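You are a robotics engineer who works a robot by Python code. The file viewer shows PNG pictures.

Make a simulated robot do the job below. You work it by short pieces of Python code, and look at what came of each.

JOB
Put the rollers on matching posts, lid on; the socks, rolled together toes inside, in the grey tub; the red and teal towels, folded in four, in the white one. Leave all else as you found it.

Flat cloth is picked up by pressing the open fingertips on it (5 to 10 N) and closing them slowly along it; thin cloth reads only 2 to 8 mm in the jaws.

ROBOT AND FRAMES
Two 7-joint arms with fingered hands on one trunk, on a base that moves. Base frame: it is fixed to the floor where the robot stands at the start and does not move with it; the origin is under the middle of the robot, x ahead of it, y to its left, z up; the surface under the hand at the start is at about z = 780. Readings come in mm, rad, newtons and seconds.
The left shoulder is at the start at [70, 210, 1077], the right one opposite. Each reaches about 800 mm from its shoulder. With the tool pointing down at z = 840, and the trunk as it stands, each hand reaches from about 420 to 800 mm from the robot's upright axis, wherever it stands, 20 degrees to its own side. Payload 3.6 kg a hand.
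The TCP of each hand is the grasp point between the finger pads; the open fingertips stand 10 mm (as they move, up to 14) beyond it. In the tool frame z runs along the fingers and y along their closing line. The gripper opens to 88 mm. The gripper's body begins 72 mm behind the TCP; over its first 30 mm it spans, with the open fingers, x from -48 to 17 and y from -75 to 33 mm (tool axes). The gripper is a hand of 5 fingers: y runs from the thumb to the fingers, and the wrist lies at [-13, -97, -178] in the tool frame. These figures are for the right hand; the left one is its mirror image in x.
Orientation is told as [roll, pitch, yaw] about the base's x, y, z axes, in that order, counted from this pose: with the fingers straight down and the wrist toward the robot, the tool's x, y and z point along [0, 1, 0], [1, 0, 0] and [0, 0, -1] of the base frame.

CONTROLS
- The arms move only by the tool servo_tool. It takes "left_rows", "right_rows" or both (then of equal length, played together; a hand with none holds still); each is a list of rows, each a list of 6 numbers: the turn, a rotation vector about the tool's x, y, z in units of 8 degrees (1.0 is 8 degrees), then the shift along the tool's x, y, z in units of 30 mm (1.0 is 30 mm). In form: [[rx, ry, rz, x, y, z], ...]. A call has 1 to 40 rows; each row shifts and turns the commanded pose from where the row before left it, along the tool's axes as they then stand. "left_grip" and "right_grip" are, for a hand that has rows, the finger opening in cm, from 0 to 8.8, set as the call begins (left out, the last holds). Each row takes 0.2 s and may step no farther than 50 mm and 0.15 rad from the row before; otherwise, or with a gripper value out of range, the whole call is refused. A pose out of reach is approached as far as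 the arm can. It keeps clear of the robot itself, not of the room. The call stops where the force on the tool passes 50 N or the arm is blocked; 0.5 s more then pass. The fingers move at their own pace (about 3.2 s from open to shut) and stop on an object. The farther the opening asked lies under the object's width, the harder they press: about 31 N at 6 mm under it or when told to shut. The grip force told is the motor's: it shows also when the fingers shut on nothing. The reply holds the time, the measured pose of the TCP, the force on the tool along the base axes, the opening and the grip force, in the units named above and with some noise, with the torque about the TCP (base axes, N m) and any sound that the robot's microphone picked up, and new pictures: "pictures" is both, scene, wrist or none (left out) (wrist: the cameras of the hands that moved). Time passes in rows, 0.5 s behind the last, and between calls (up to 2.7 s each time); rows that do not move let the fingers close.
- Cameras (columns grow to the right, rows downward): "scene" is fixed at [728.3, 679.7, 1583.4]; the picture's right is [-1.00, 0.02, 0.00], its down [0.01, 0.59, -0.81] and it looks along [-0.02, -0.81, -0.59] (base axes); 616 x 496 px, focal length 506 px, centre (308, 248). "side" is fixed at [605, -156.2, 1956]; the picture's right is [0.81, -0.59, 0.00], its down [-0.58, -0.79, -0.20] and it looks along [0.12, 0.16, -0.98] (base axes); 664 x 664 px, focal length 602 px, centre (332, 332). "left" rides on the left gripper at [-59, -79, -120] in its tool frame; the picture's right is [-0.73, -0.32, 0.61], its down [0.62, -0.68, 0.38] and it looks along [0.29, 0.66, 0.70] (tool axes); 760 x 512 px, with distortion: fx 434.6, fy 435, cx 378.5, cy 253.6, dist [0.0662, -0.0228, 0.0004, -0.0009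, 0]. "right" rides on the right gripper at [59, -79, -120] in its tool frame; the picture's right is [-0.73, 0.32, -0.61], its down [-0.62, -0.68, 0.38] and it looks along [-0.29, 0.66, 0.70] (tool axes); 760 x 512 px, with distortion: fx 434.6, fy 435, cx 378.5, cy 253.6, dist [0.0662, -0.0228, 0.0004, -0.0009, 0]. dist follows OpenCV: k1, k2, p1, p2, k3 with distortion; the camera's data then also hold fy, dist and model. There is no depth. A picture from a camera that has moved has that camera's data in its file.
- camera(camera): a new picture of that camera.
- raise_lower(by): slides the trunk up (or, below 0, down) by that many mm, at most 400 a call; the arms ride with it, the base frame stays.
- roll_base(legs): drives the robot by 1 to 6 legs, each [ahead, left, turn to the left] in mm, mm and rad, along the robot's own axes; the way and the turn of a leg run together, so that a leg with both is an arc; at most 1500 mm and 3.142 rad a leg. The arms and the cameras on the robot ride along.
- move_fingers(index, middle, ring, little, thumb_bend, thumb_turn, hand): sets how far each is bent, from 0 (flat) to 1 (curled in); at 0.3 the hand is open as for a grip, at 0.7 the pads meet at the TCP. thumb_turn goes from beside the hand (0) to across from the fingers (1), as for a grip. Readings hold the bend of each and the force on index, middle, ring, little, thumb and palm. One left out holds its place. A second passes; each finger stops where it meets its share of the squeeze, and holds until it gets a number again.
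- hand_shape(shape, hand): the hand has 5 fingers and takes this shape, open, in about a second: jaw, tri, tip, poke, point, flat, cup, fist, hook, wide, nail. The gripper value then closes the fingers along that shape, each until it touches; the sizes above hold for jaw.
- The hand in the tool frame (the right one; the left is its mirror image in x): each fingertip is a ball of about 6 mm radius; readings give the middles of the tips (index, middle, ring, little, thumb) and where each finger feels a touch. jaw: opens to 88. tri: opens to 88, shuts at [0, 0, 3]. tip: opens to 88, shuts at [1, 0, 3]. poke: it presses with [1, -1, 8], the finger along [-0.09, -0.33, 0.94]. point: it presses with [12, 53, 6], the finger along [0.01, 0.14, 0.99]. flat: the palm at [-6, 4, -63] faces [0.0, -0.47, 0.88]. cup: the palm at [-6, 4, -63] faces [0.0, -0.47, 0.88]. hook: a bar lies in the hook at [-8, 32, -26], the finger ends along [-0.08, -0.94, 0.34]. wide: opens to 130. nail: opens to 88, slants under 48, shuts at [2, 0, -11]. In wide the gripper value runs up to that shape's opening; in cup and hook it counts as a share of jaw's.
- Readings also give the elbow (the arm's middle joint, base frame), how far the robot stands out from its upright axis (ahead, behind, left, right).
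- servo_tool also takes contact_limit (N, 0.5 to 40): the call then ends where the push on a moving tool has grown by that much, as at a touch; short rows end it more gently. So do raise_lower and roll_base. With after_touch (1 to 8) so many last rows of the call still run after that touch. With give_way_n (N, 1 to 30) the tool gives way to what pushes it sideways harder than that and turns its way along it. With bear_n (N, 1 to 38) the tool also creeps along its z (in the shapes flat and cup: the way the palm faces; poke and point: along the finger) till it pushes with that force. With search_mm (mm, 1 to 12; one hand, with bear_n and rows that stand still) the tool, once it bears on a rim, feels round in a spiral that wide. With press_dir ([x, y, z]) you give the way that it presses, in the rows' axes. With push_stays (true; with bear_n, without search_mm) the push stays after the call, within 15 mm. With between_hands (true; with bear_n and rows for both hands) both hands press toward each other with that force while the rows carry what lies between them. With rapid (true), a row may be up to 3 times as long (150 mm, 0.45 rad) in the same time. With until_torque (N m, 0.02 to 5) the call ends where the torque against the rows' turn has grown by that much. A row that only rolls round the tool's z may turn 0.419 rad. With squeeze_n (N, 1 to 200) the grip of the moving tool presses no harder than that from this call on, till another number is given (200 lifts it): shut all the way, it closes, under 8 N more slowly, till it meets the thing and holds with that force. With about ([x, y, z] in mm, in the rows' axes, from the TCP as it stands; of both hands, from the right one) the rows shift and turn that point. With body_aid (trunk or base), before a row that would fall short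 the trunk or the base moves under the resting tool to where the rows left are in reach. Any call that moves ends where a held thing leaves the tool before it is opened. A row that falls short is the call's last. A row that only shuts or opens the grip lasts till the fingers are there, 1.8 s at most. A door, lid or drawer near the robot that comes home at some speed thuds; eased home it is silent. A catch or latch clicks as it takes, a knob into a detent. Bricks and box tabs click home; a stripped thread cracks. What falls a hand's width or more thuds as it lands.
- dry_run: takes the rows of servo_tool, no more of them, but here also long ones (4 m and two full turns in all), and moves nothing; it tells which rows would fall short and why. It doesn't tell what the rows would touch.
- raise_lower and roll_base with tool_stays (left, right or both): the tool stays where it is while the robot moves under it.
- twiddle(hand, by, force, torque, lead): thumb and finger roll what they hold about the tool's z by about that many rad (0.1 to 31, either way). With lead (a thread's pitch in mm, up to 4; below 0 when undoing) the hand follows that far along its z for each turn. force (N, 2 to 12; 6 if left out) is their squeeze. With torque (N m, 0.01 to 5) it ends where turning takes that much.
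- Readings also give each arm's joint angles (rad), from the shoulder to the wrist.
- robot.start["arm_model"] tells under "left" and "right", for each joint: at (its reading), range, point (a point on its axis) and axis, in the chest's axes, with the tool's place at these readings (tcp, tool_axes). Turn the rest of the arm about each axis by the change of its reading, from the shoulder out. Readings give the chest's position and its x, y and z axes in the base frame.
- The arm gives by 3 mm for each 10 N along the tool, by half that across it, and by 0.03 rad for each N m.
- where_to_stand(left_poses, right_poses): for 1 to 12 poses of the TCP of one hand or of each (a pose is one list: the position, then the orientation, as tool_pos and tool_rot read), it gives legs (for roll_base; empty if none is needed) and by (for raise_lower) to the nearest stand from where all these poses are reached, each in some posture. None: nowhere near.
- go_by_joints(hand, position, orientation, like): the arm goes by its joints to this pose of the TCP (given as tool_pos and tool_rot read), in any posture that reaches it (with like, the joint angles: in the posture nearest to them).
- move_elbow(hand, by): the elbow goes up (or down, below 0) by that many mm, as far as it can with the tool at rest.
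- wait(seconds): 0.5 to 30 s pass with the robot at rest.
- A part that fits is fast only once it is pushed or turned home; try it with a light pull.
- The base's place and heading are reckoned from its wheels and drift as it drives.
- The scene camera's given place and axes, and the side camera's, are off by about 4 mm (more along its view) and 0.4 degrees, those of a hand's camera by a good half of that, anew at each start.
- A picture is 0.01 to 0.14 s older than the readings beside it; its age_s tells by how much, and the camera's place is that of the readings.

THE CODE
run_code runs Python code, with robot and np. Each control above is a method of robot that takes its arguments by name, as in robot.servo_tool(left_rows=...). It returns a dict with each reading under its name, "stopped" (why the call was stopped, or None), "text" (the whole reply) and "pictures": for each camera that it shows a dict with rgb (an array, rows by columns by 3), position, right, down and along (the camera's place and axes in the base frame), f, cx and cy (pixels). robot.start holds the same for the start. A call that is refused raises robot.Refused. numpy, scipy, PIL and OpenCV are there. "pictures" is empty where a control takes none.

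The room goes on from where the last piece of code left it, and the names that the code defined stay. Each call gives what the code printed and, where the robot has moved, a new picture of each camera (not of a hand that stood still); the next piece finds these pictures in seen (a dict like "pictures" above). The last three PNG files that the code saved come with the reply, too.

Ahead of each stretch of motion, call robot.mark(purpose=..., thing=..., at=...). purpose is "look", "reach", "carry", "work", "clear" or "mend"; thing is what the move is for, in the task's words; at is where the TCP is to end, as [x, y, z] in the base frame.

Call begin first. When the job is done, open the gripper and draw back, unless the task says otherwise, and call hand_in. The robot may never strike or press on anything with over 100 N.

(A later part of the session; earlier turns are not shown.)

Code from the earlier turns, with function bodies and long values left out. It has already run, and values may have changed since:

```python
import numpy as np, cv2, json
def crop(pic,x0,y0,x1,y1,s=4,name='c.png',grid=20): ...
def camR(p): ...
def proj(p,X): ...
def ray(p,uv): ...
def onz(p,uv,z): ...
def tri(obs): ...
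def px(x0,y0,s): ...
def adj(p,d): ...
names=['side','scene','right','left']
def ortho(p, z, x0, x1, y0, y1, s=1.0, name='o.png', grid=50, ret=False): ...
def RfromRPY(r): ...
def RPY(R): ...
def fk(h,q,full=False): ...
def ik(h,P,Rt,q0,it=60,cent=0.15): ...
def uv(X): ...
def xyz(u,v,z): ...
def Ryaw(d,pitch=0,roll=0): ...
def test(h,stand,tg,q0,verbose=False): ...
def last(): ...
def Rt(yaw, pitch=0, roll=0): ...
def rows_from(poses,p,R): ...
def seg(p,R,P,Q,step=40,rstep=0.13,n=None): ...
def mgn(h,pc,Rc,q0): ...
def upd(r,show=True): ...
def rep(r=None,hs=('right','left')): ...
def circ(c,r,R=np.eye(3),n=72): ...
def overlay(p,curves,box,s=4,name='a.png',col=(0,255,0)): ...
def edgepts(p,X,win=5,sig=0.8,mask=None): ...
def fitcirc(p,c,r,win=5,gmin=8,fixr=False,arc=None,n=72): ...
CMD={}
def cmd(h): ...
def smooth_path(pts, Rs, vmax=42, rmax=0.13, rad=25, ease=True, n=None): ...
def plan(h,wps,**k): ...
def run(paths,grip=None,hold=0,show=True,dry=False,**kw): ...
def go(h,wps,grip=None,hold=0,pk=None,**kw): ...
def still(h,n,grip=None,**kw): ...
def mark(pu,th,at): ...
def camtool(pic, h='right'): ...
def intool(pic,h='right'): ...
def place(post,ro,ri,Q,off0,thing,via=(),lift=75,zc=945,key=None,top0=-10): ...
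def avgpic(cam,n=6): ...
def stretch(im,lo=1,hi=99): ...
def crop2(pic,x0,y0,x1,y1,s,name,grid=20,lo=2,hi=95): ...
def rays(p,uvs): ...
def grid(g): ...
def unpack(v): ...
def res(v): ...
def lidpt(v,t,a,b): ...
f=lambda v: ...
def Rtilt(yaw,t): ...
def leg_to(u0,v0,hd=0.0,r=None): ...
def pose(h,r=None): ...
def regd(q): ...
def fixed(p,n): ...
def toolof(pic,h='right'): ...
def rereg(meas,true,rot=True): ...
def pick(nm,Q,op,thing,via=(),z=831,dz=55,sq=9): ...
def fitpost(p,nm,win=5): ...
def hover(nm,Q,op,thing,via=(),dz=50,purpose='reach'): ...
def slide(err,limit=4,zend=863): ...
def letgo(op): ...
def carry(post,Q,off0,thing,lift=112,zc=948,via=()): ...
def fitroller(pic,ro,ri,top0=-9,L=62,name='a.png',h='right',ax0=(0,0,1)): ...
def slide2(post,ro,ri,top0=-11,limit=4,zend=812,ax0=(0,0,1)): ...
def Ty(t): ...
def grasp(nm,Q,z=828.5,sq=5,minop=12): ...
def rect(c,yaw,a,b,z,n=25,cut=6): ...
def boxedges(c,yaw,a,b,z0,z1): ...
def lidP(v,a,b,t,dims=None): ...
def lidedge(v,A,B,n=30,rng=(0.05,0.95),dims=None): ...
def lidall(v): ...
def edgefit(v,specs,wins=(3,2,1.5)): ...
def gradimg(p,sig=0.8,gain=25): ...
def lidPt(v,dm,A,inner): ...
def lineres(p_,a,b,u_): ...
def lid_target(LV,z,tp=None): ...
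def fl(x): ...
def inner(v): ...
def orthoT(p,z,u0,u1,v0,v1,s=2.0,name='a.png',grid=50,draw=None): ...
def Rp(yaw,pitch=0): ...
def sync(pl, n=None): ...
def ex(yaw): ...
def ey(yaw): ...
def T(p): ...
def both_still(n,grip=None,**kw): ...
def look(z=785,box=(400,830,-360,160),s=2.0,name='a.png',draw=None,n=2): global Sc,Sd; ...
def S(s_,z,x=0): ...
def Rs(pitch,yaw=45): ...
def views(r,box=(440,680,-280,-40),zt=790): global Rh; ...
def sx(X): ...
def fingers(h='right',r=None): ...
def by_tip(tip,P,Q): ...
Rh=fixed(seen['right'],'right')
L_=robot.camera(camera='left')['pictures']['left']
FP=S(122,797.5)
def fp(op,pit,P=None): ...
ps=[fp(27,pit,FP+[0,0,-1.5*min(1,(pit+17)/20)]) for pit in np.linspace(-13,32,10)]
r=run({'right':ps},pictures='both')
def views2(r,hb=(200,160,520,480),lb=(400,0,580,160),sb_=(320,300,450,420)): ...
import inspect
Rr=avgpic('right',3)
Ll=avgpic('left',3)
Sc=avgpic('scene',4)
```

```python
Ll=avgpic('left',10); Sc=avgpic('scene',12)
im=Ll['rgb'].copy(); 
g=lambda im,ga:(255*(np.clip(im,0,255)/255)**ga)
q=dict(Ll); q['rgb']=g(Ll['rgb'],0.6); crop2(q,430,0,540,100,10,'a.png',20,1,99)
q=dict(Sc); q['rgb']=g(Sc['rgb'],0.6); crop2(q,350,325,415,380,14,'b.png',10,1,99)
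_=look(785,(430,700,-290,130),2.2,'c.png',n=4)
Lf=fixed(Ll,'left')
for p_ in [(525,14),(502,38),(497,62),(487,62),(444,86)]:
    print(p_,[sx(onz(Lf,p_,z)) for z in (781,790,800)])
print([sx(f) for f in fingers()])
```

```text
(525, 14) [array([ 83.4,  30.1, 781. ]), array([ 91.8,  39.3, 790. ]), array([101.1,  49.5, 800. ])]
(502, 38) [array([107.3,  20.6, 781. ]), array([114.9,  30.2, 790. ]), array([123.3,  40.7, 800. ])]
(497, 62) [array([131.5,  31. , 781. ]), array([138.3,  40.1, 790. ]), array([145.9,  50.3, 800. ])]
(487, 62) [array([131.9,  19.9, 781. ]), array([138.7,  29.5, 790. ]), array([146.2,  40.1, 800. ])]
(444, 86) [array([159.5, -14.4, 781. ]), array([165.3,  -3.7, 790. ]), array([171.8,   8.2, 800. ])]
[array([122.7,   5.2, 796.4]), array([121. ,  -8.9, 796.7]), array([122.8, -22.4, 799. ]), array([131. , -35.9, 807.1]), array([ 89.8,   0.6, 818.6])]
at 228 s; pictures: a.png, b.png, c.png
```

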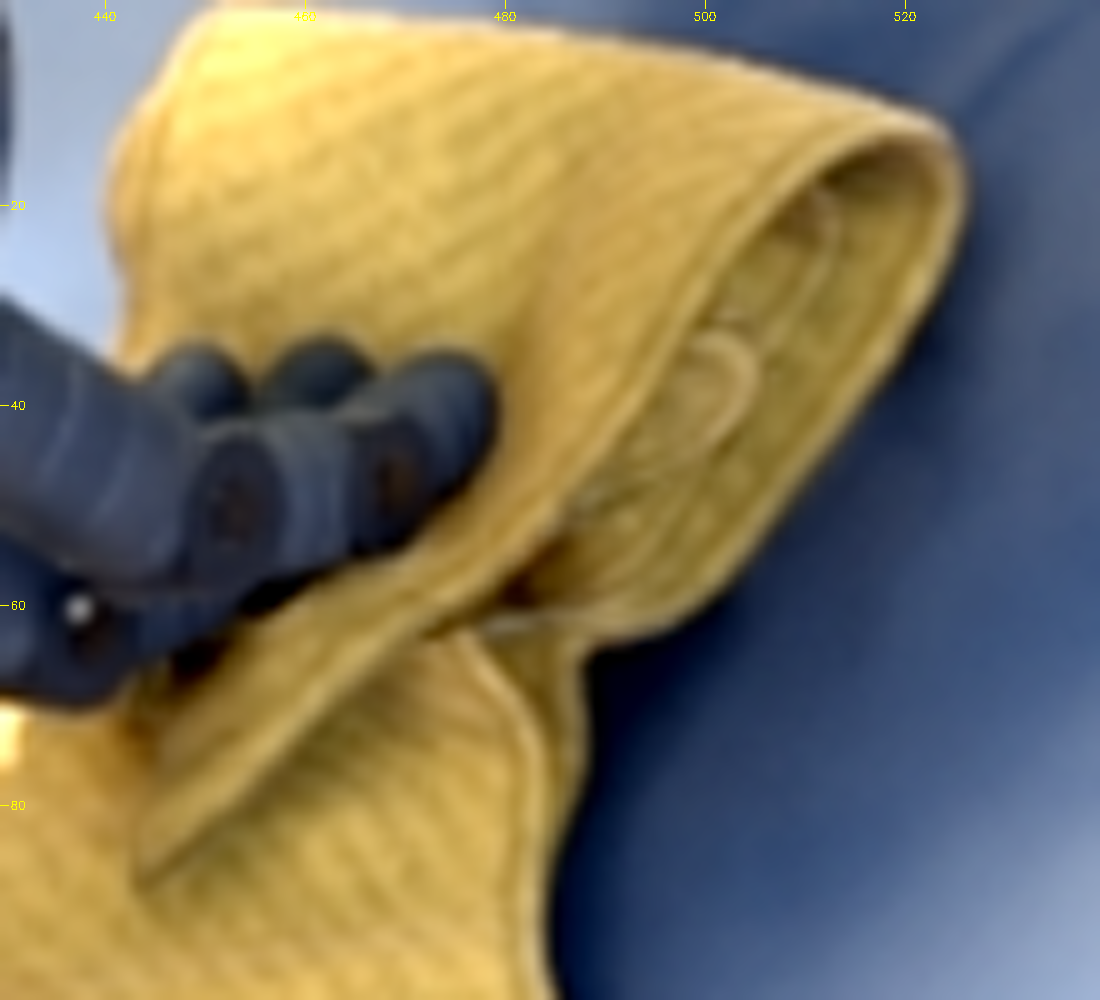

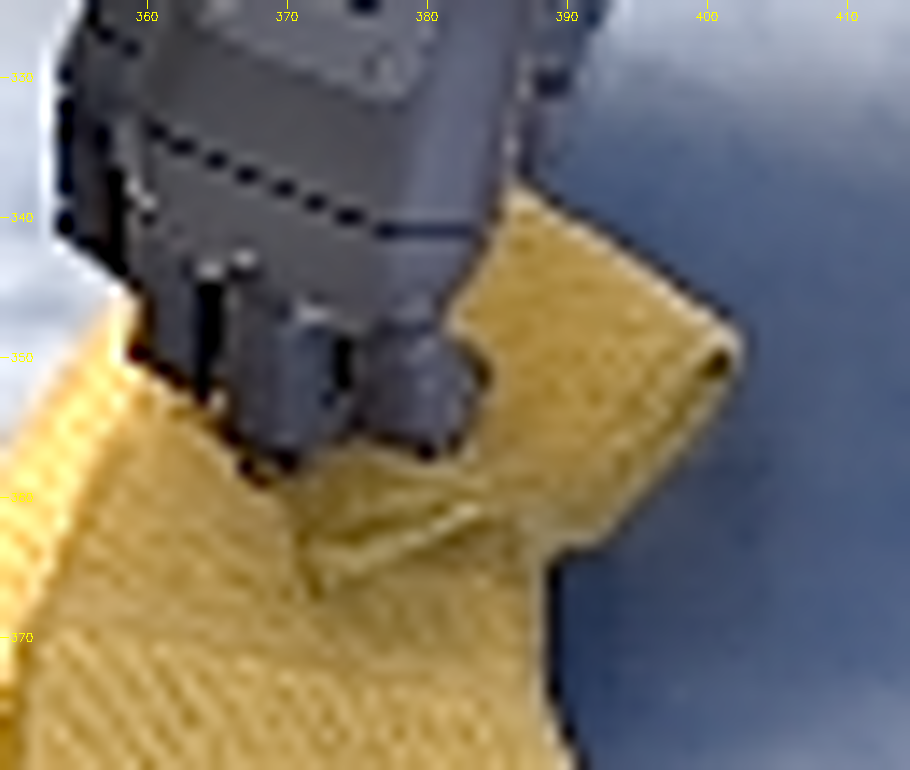

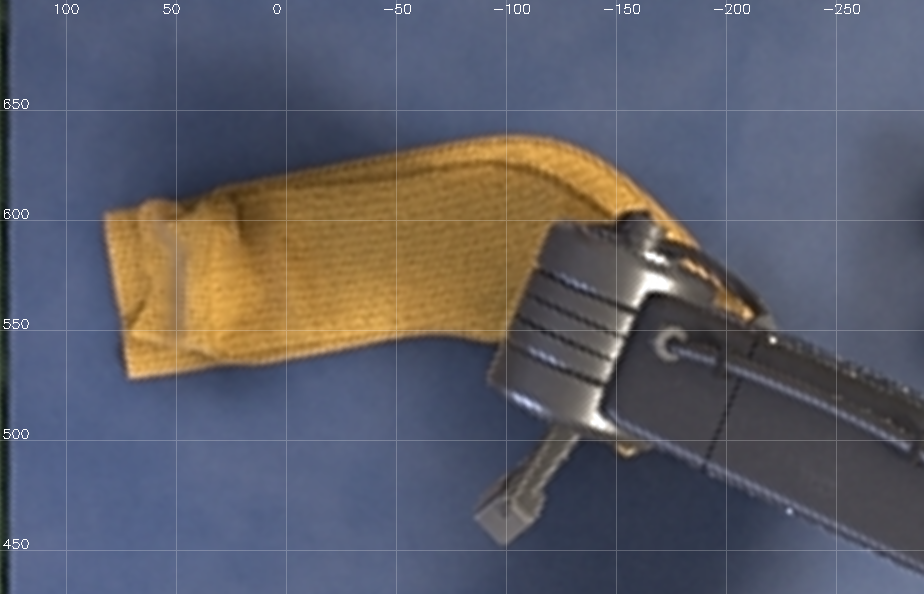

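```python
Q=Rt(43,-4)
tgt=S(113,801,1)
mark('reach','the socks (folded toe end)',S(113,793,1))
p0,R0=cmd('right')
r=go('right',[(S(112,820,1),Rt(44,16)),(S(113,817,1),Q),(tgt,Q)],grip=35,pk=dict(vmax=12,rmax=0.13))
print([sx(f) for f in fingers()])
r=still('right',7,bear_n=6,pictures='both')
print([sx(f) for f in fingers()])
views2(r)
```

```text
err right [-0.1 -0.3  0.4] [-35.4  -0.6  55.7] rows 21
t 233.0 stopped None
  right uv [ 534.2 -165.9  801.4] rpyT [ 0.1 -3.9 43.1] F [-0.4, 0.0, 0.8] open 35.6 gf 0.1 ff [0.0, 0.1, 0.0, 0.0, 0.0, 0.0]
  >> ["right joints allow a turn about the tool's z of: [2.618, -0.349]"]
[array([119.7,  18.1, 787. ]), array([130.8,  10.6, 787.9]), array([143.8,   3.7, 790.4]), array([157.9,   3.2, 799.4]), array([100.9, -16.6, 811. ])]
  err right [-0.4  0.5 -3.8] [-35.6  -0.5  55.7] rows 7
t 235.1 stopped None
  right uv [ 534.1 -165.   797.2] rpyT [-0.  -3.7 43.1] F [-0.7, -1.2, 6.0] open 33.3 gf 0.1 ff [0.1, 0.0, 0.1, 0.0, 0.0, 0.1]
  >> ["right joints allow a turn about the tool's z of: [2.618, -0.349]"]
[array([120.1,  18.7, 782.8]), array([131.3,  11.2, 783.6]), array([144.3,   4.3, 786.1]), array([158.4,   3.9, 795.1]), array([100.5, -15.6, 806.4])]
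at 235 s; pictures: scene, right, side, a.png, b.png, c.png
```

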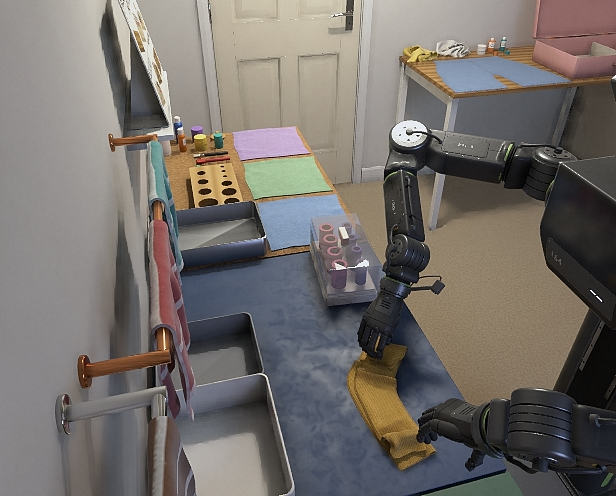

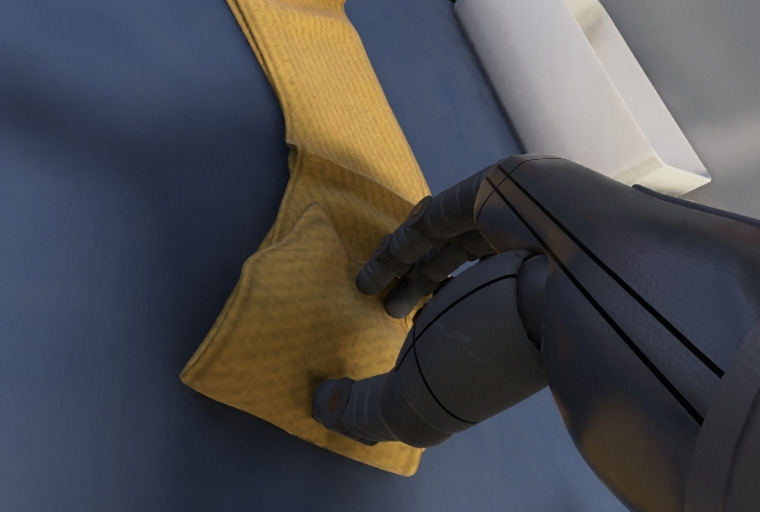

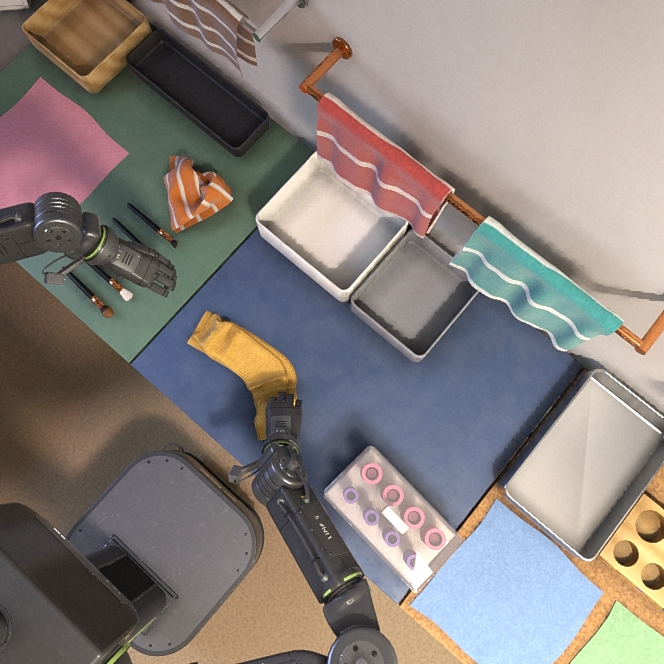

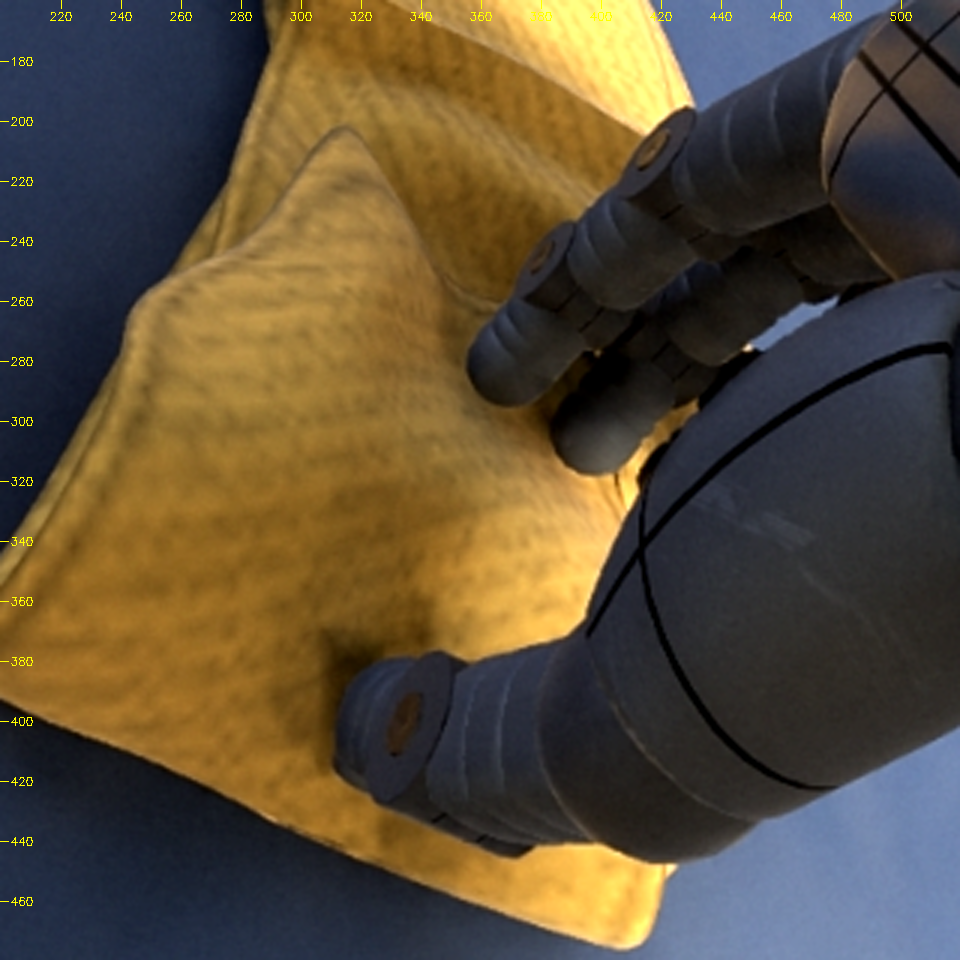

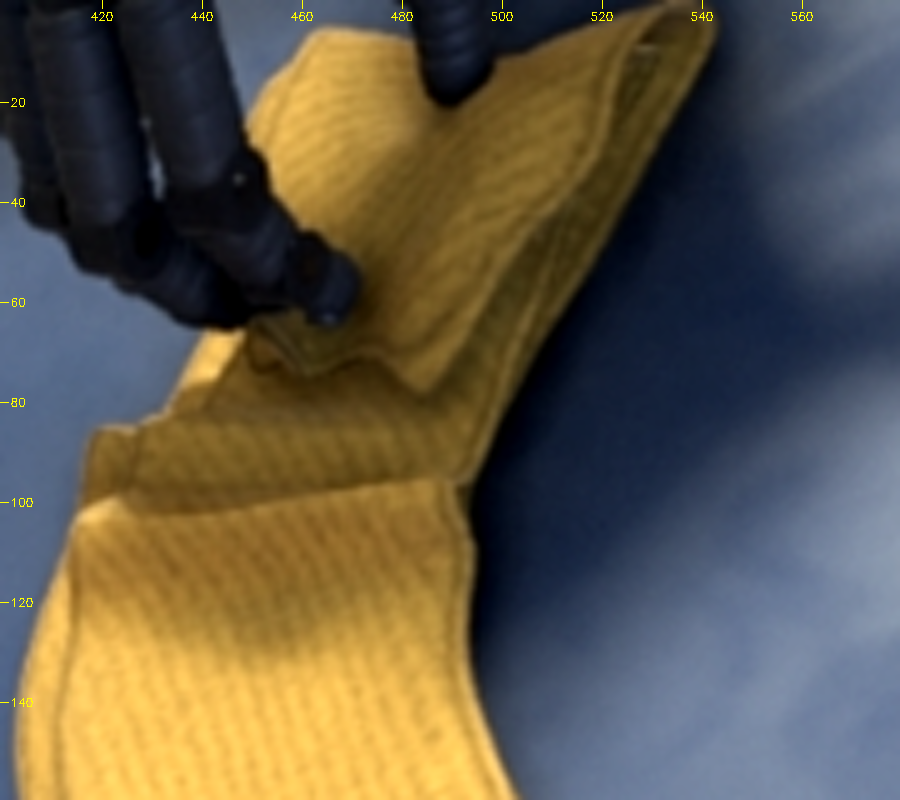

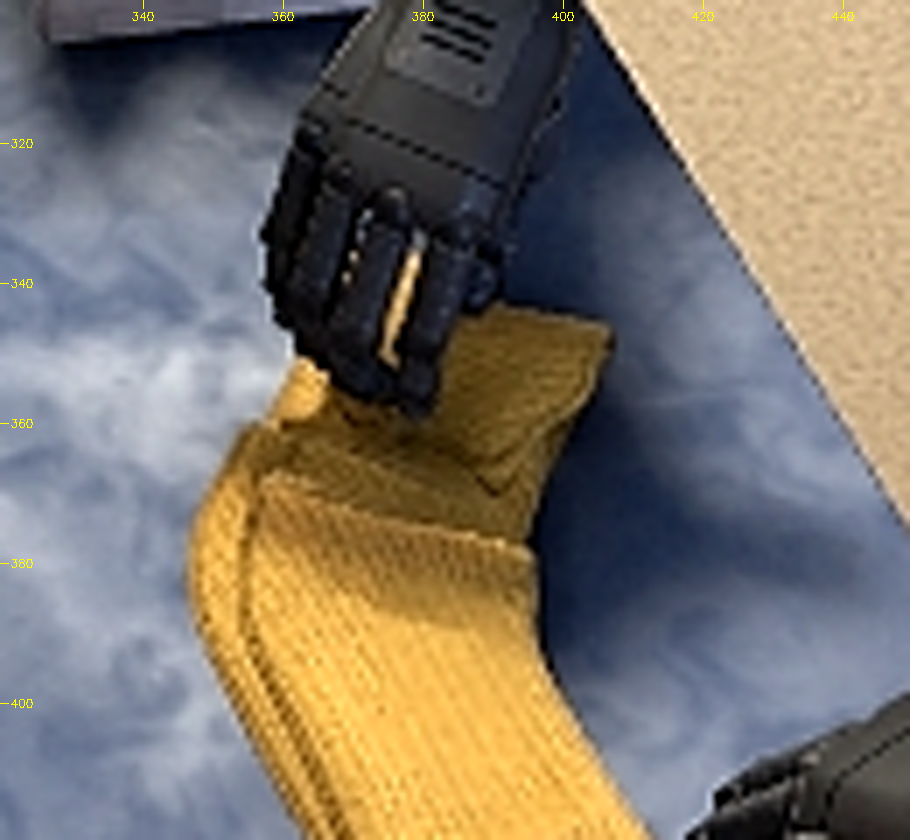

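```python
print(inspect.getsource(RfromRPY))
R0=np.array([[0,1,0],[1,0,0],[0,0,-1.]])
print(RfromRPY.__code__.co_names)
# list the globals that helpers depend on, so that they are not overwritten again
import types
dep=set()
for n_,f_ in list(globals().items()):
    if isinstance(f_,types.FunctionType) and f_.__globals__ is globals():
        def names(c):
            s_=set(c.co_names)
            for k_ in c.co_consts:
                if isinstance(k_,types.CodeType): s_|=names(k_)
            return s_
        dep|={x_ for x_ in names(f_.__code__) if x_ in globals() and not isinstance(globals()[x_],(types.FunctionType,types.ModuleType))}
print(sorted(dep))
CMD['right']=None
print([sx(f) for f in fingers()]); 
Rh=fixed(avgpic('right',3),'right'); _=orthoT(Rh,788,440,680,-260,-20,4,'a.png',grid=20)
Lf=fixed(avgpic('left',3),'left'); _=orthoT(Lf,786,440,680,-260,120,3,'b.png',grid=20)
Sc=fixed(avgpic('scene',6),'scene'); _=orthoT(Sc,786,440,680,-260,120,3,'c.png',grid=20)
```

```text
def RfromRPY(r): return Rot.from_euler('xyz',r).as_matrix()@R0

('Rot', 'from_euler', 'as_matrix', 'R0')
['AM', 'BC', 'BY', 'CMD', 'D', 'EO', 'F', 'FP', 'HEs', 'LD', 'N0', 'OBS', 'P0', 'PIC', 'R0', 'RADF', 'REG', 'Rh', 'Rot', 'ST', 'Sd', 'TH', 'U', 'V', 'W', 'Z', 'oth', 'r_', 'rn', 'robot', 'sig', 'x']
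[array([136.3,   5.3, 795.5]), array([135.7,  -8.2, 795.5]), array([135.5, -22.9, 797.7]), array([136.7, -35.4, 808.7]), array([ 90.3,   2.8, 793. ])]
at 235 s; pictures: a.png, b.png, c.png
```

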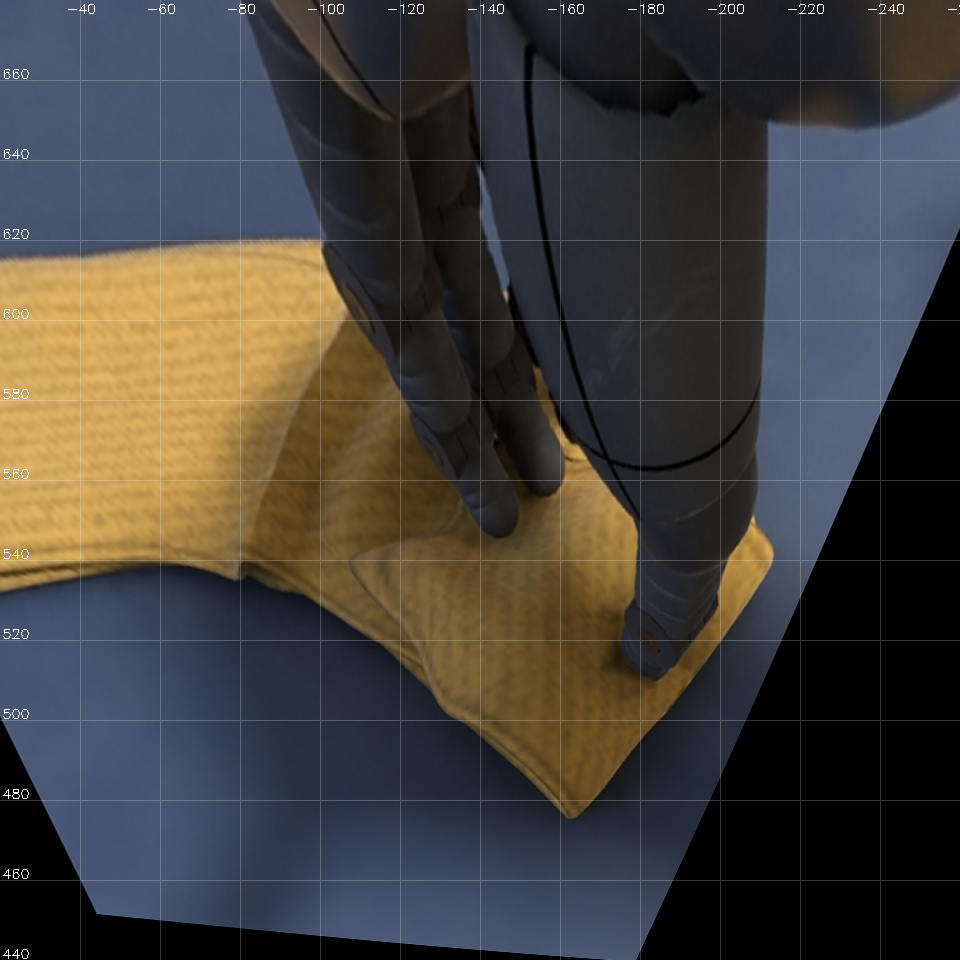

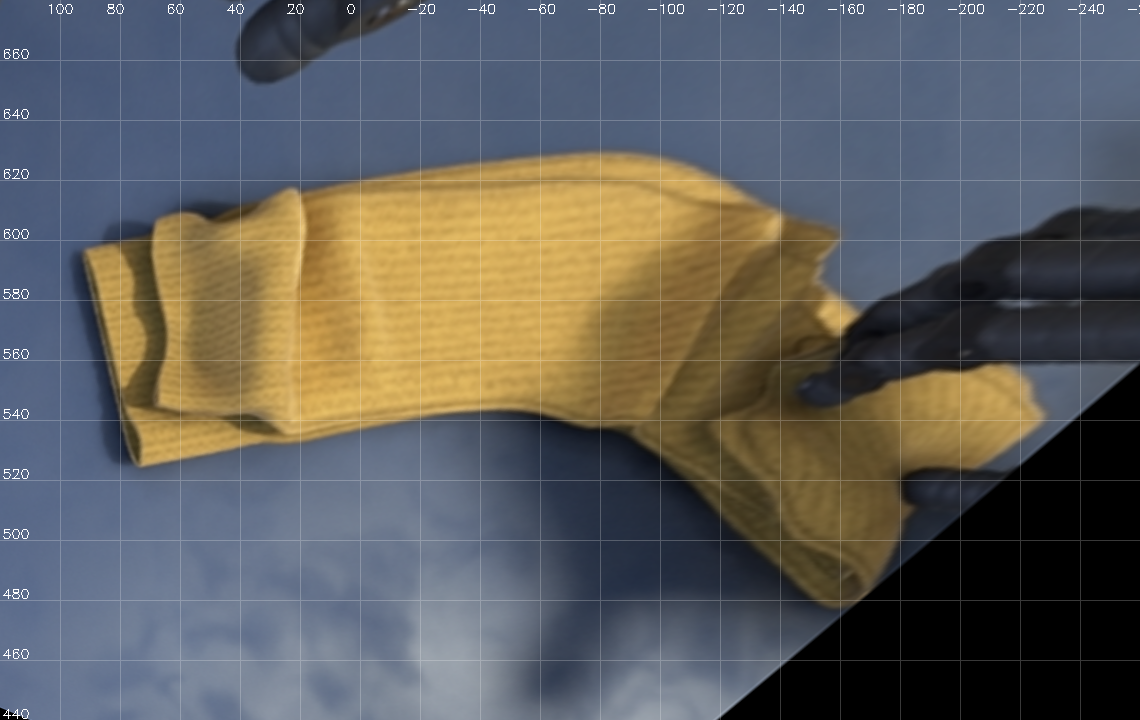

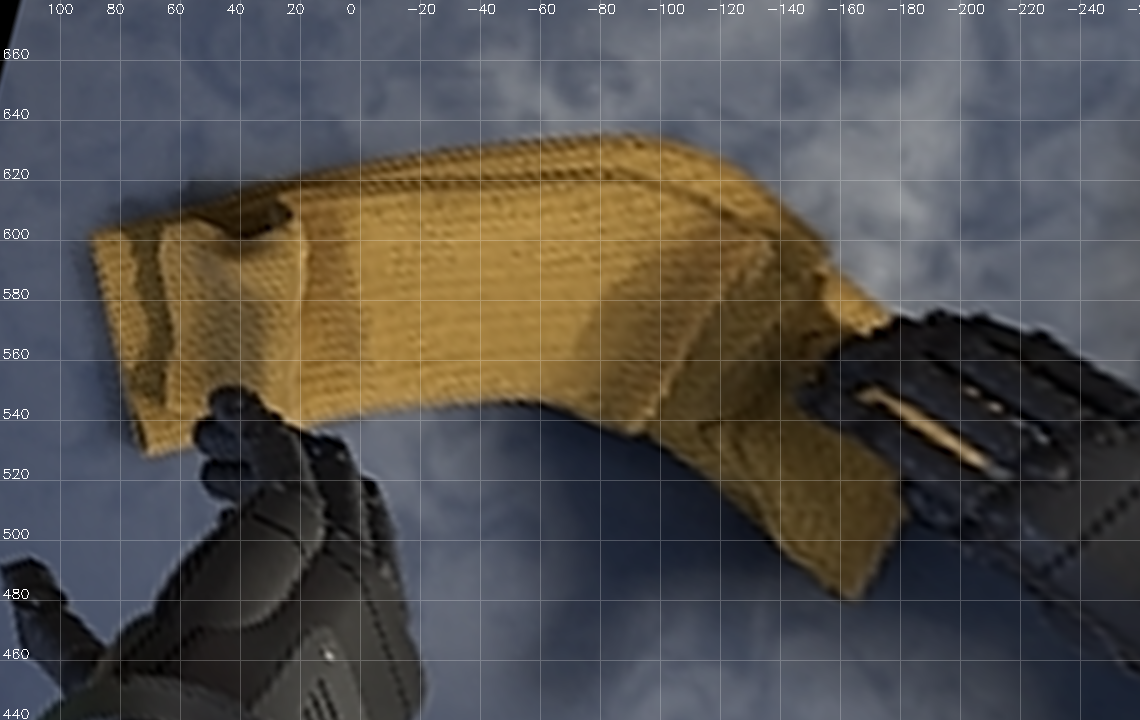

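```python
r=still('right',10,grip=0,bear_n=6,squeeze_n=7.5,pictures='both')
print([sx(f) for f in fingers()])
views2(r)
```

```text
err right [0.7 0.  0.3] [ 0.5 -0.2  0.1] rows 10
t 239.0 stopped None
  right uv [ 534.8 -165.2  797.5] rpyT [ 0.1 -4.3 43.2] F [0.4, 0.0, 5.8] open 1.0 gf 7.0 ff [0.0, 0.1, 0.0, 0.1, 0.0, 0.0]
  >> ["right joints allow a turn about the tool's z of: [2.618, -0.349]"]
[array([116. ,   7.9, 794.4]), array([115.7,  -8.7, 793.9]), array([112.2, -22.7, 797.6]), array([111.4, -34.5, 807.2]), array([ 97.8,   2.5, 793.5])]
at 239 s; pictures: scene, right, side, a.png, b.png, c.png
```

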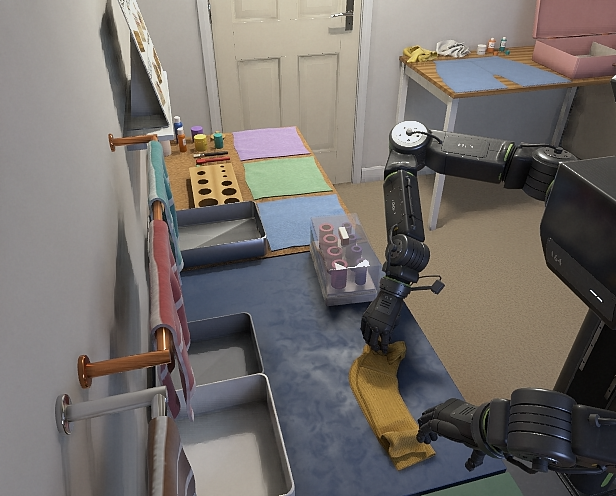

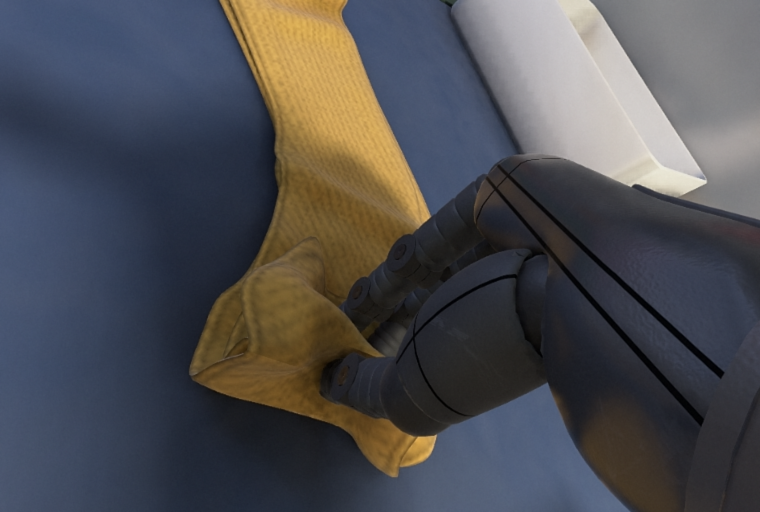

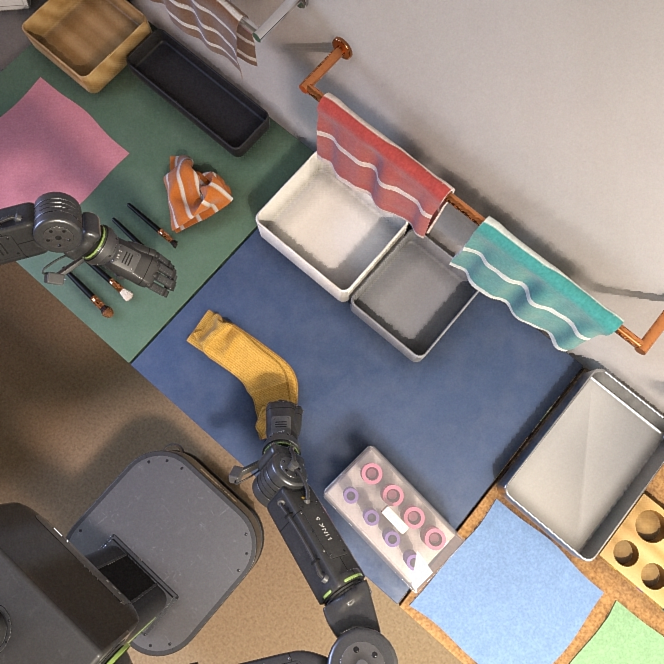

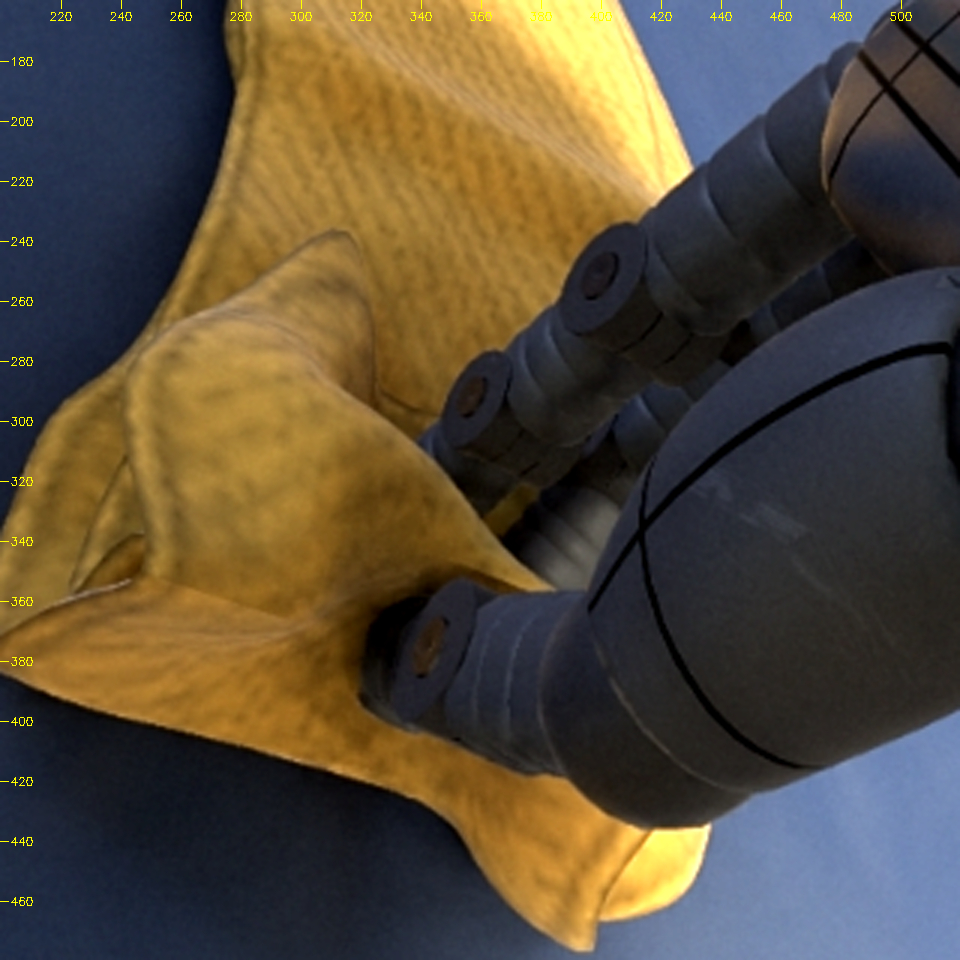

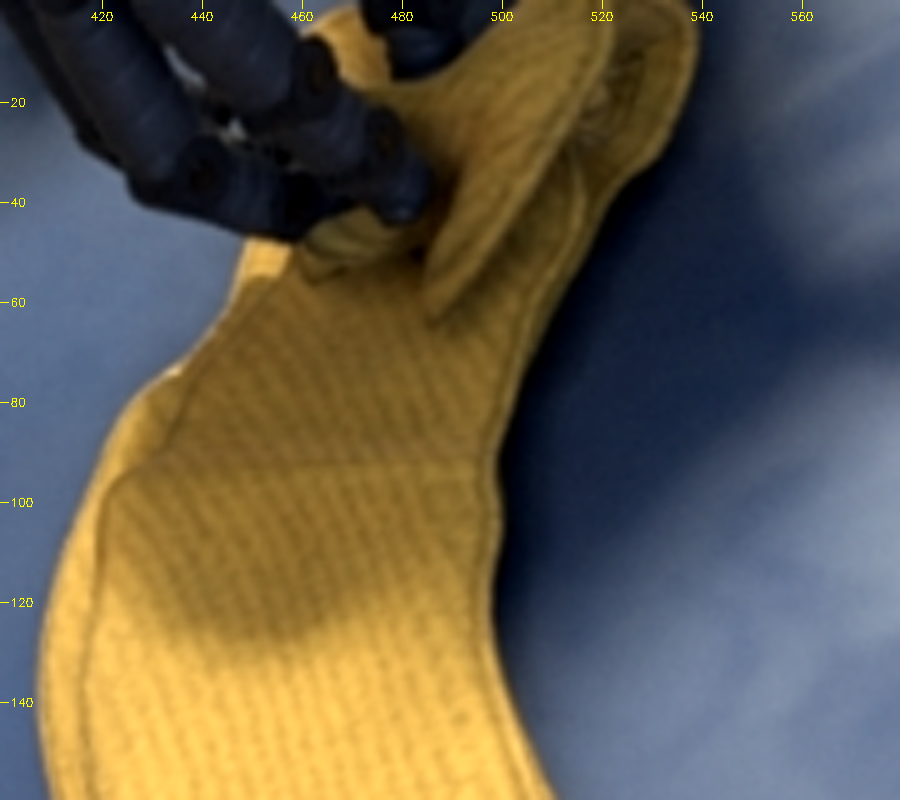

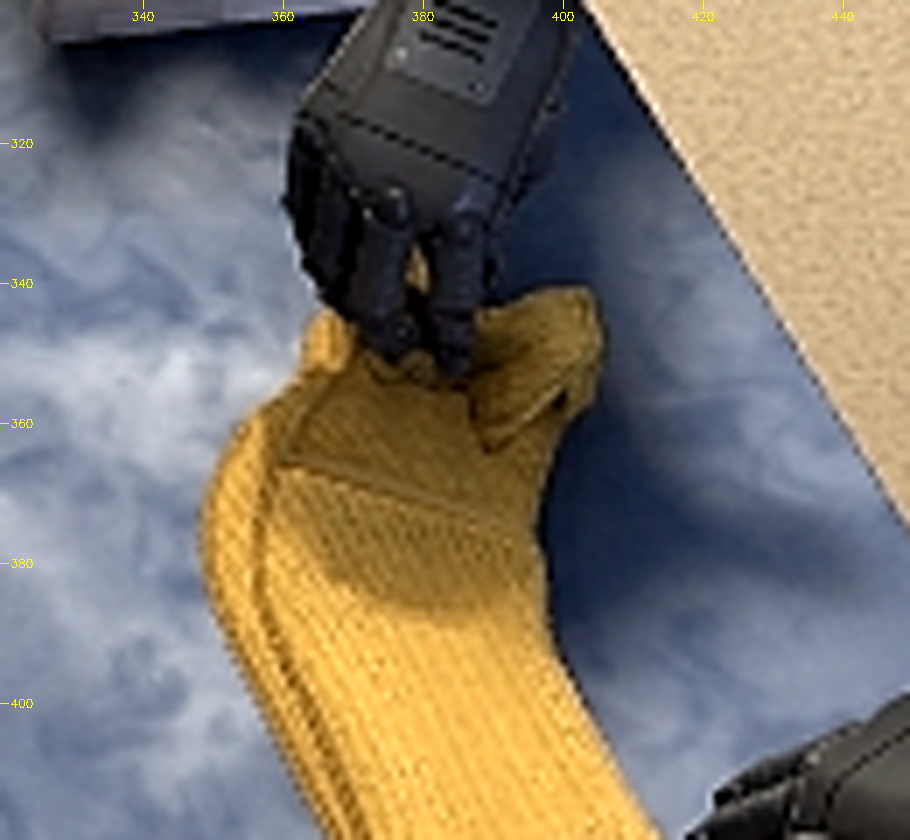

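```python
mark('work','roll the socks (second turn)',T((580,-119,802)))
r=go('right',[(S(116,818,1),Rt(44,0)),(S(134,838,1),Rt(47,12))],pk=dict(vmax=9,rmax=0.1),pictures='both')
print([sx(f) for f in fingers()])
views2(r,hb=(140,160,520,512),lb=(400,0,600,180),sb_=(330,295,440,400))
```

```text
err right [-0.2 -0.2 -3.1] [-0.   0.1 -0.2] rows 7
t 241.0 stopped None
  right uv [ 549.  -150.8  834.9] rpyT [ 0.1 12.1 46.8] F [-0.3, -0.2, -0.6] open 0.7 gf 7.8 ff [0.0, 0.1, 0.0, 0.1, 0.1, 0.0]
  >> ["right joints allow a turn about the tool's z of: [1.92, -1.396]"]
[array([133.9,   8.1, 832. ]), array([135.4,  -8.5, 830.7]), array([134. , -22.7, 835.2]), array([136.7, -34.4, 844.5]), array([117.4,   1.5, 835.5])]
at 241 s; pictures: scene, right, side, a.png, b.png, c.png
```

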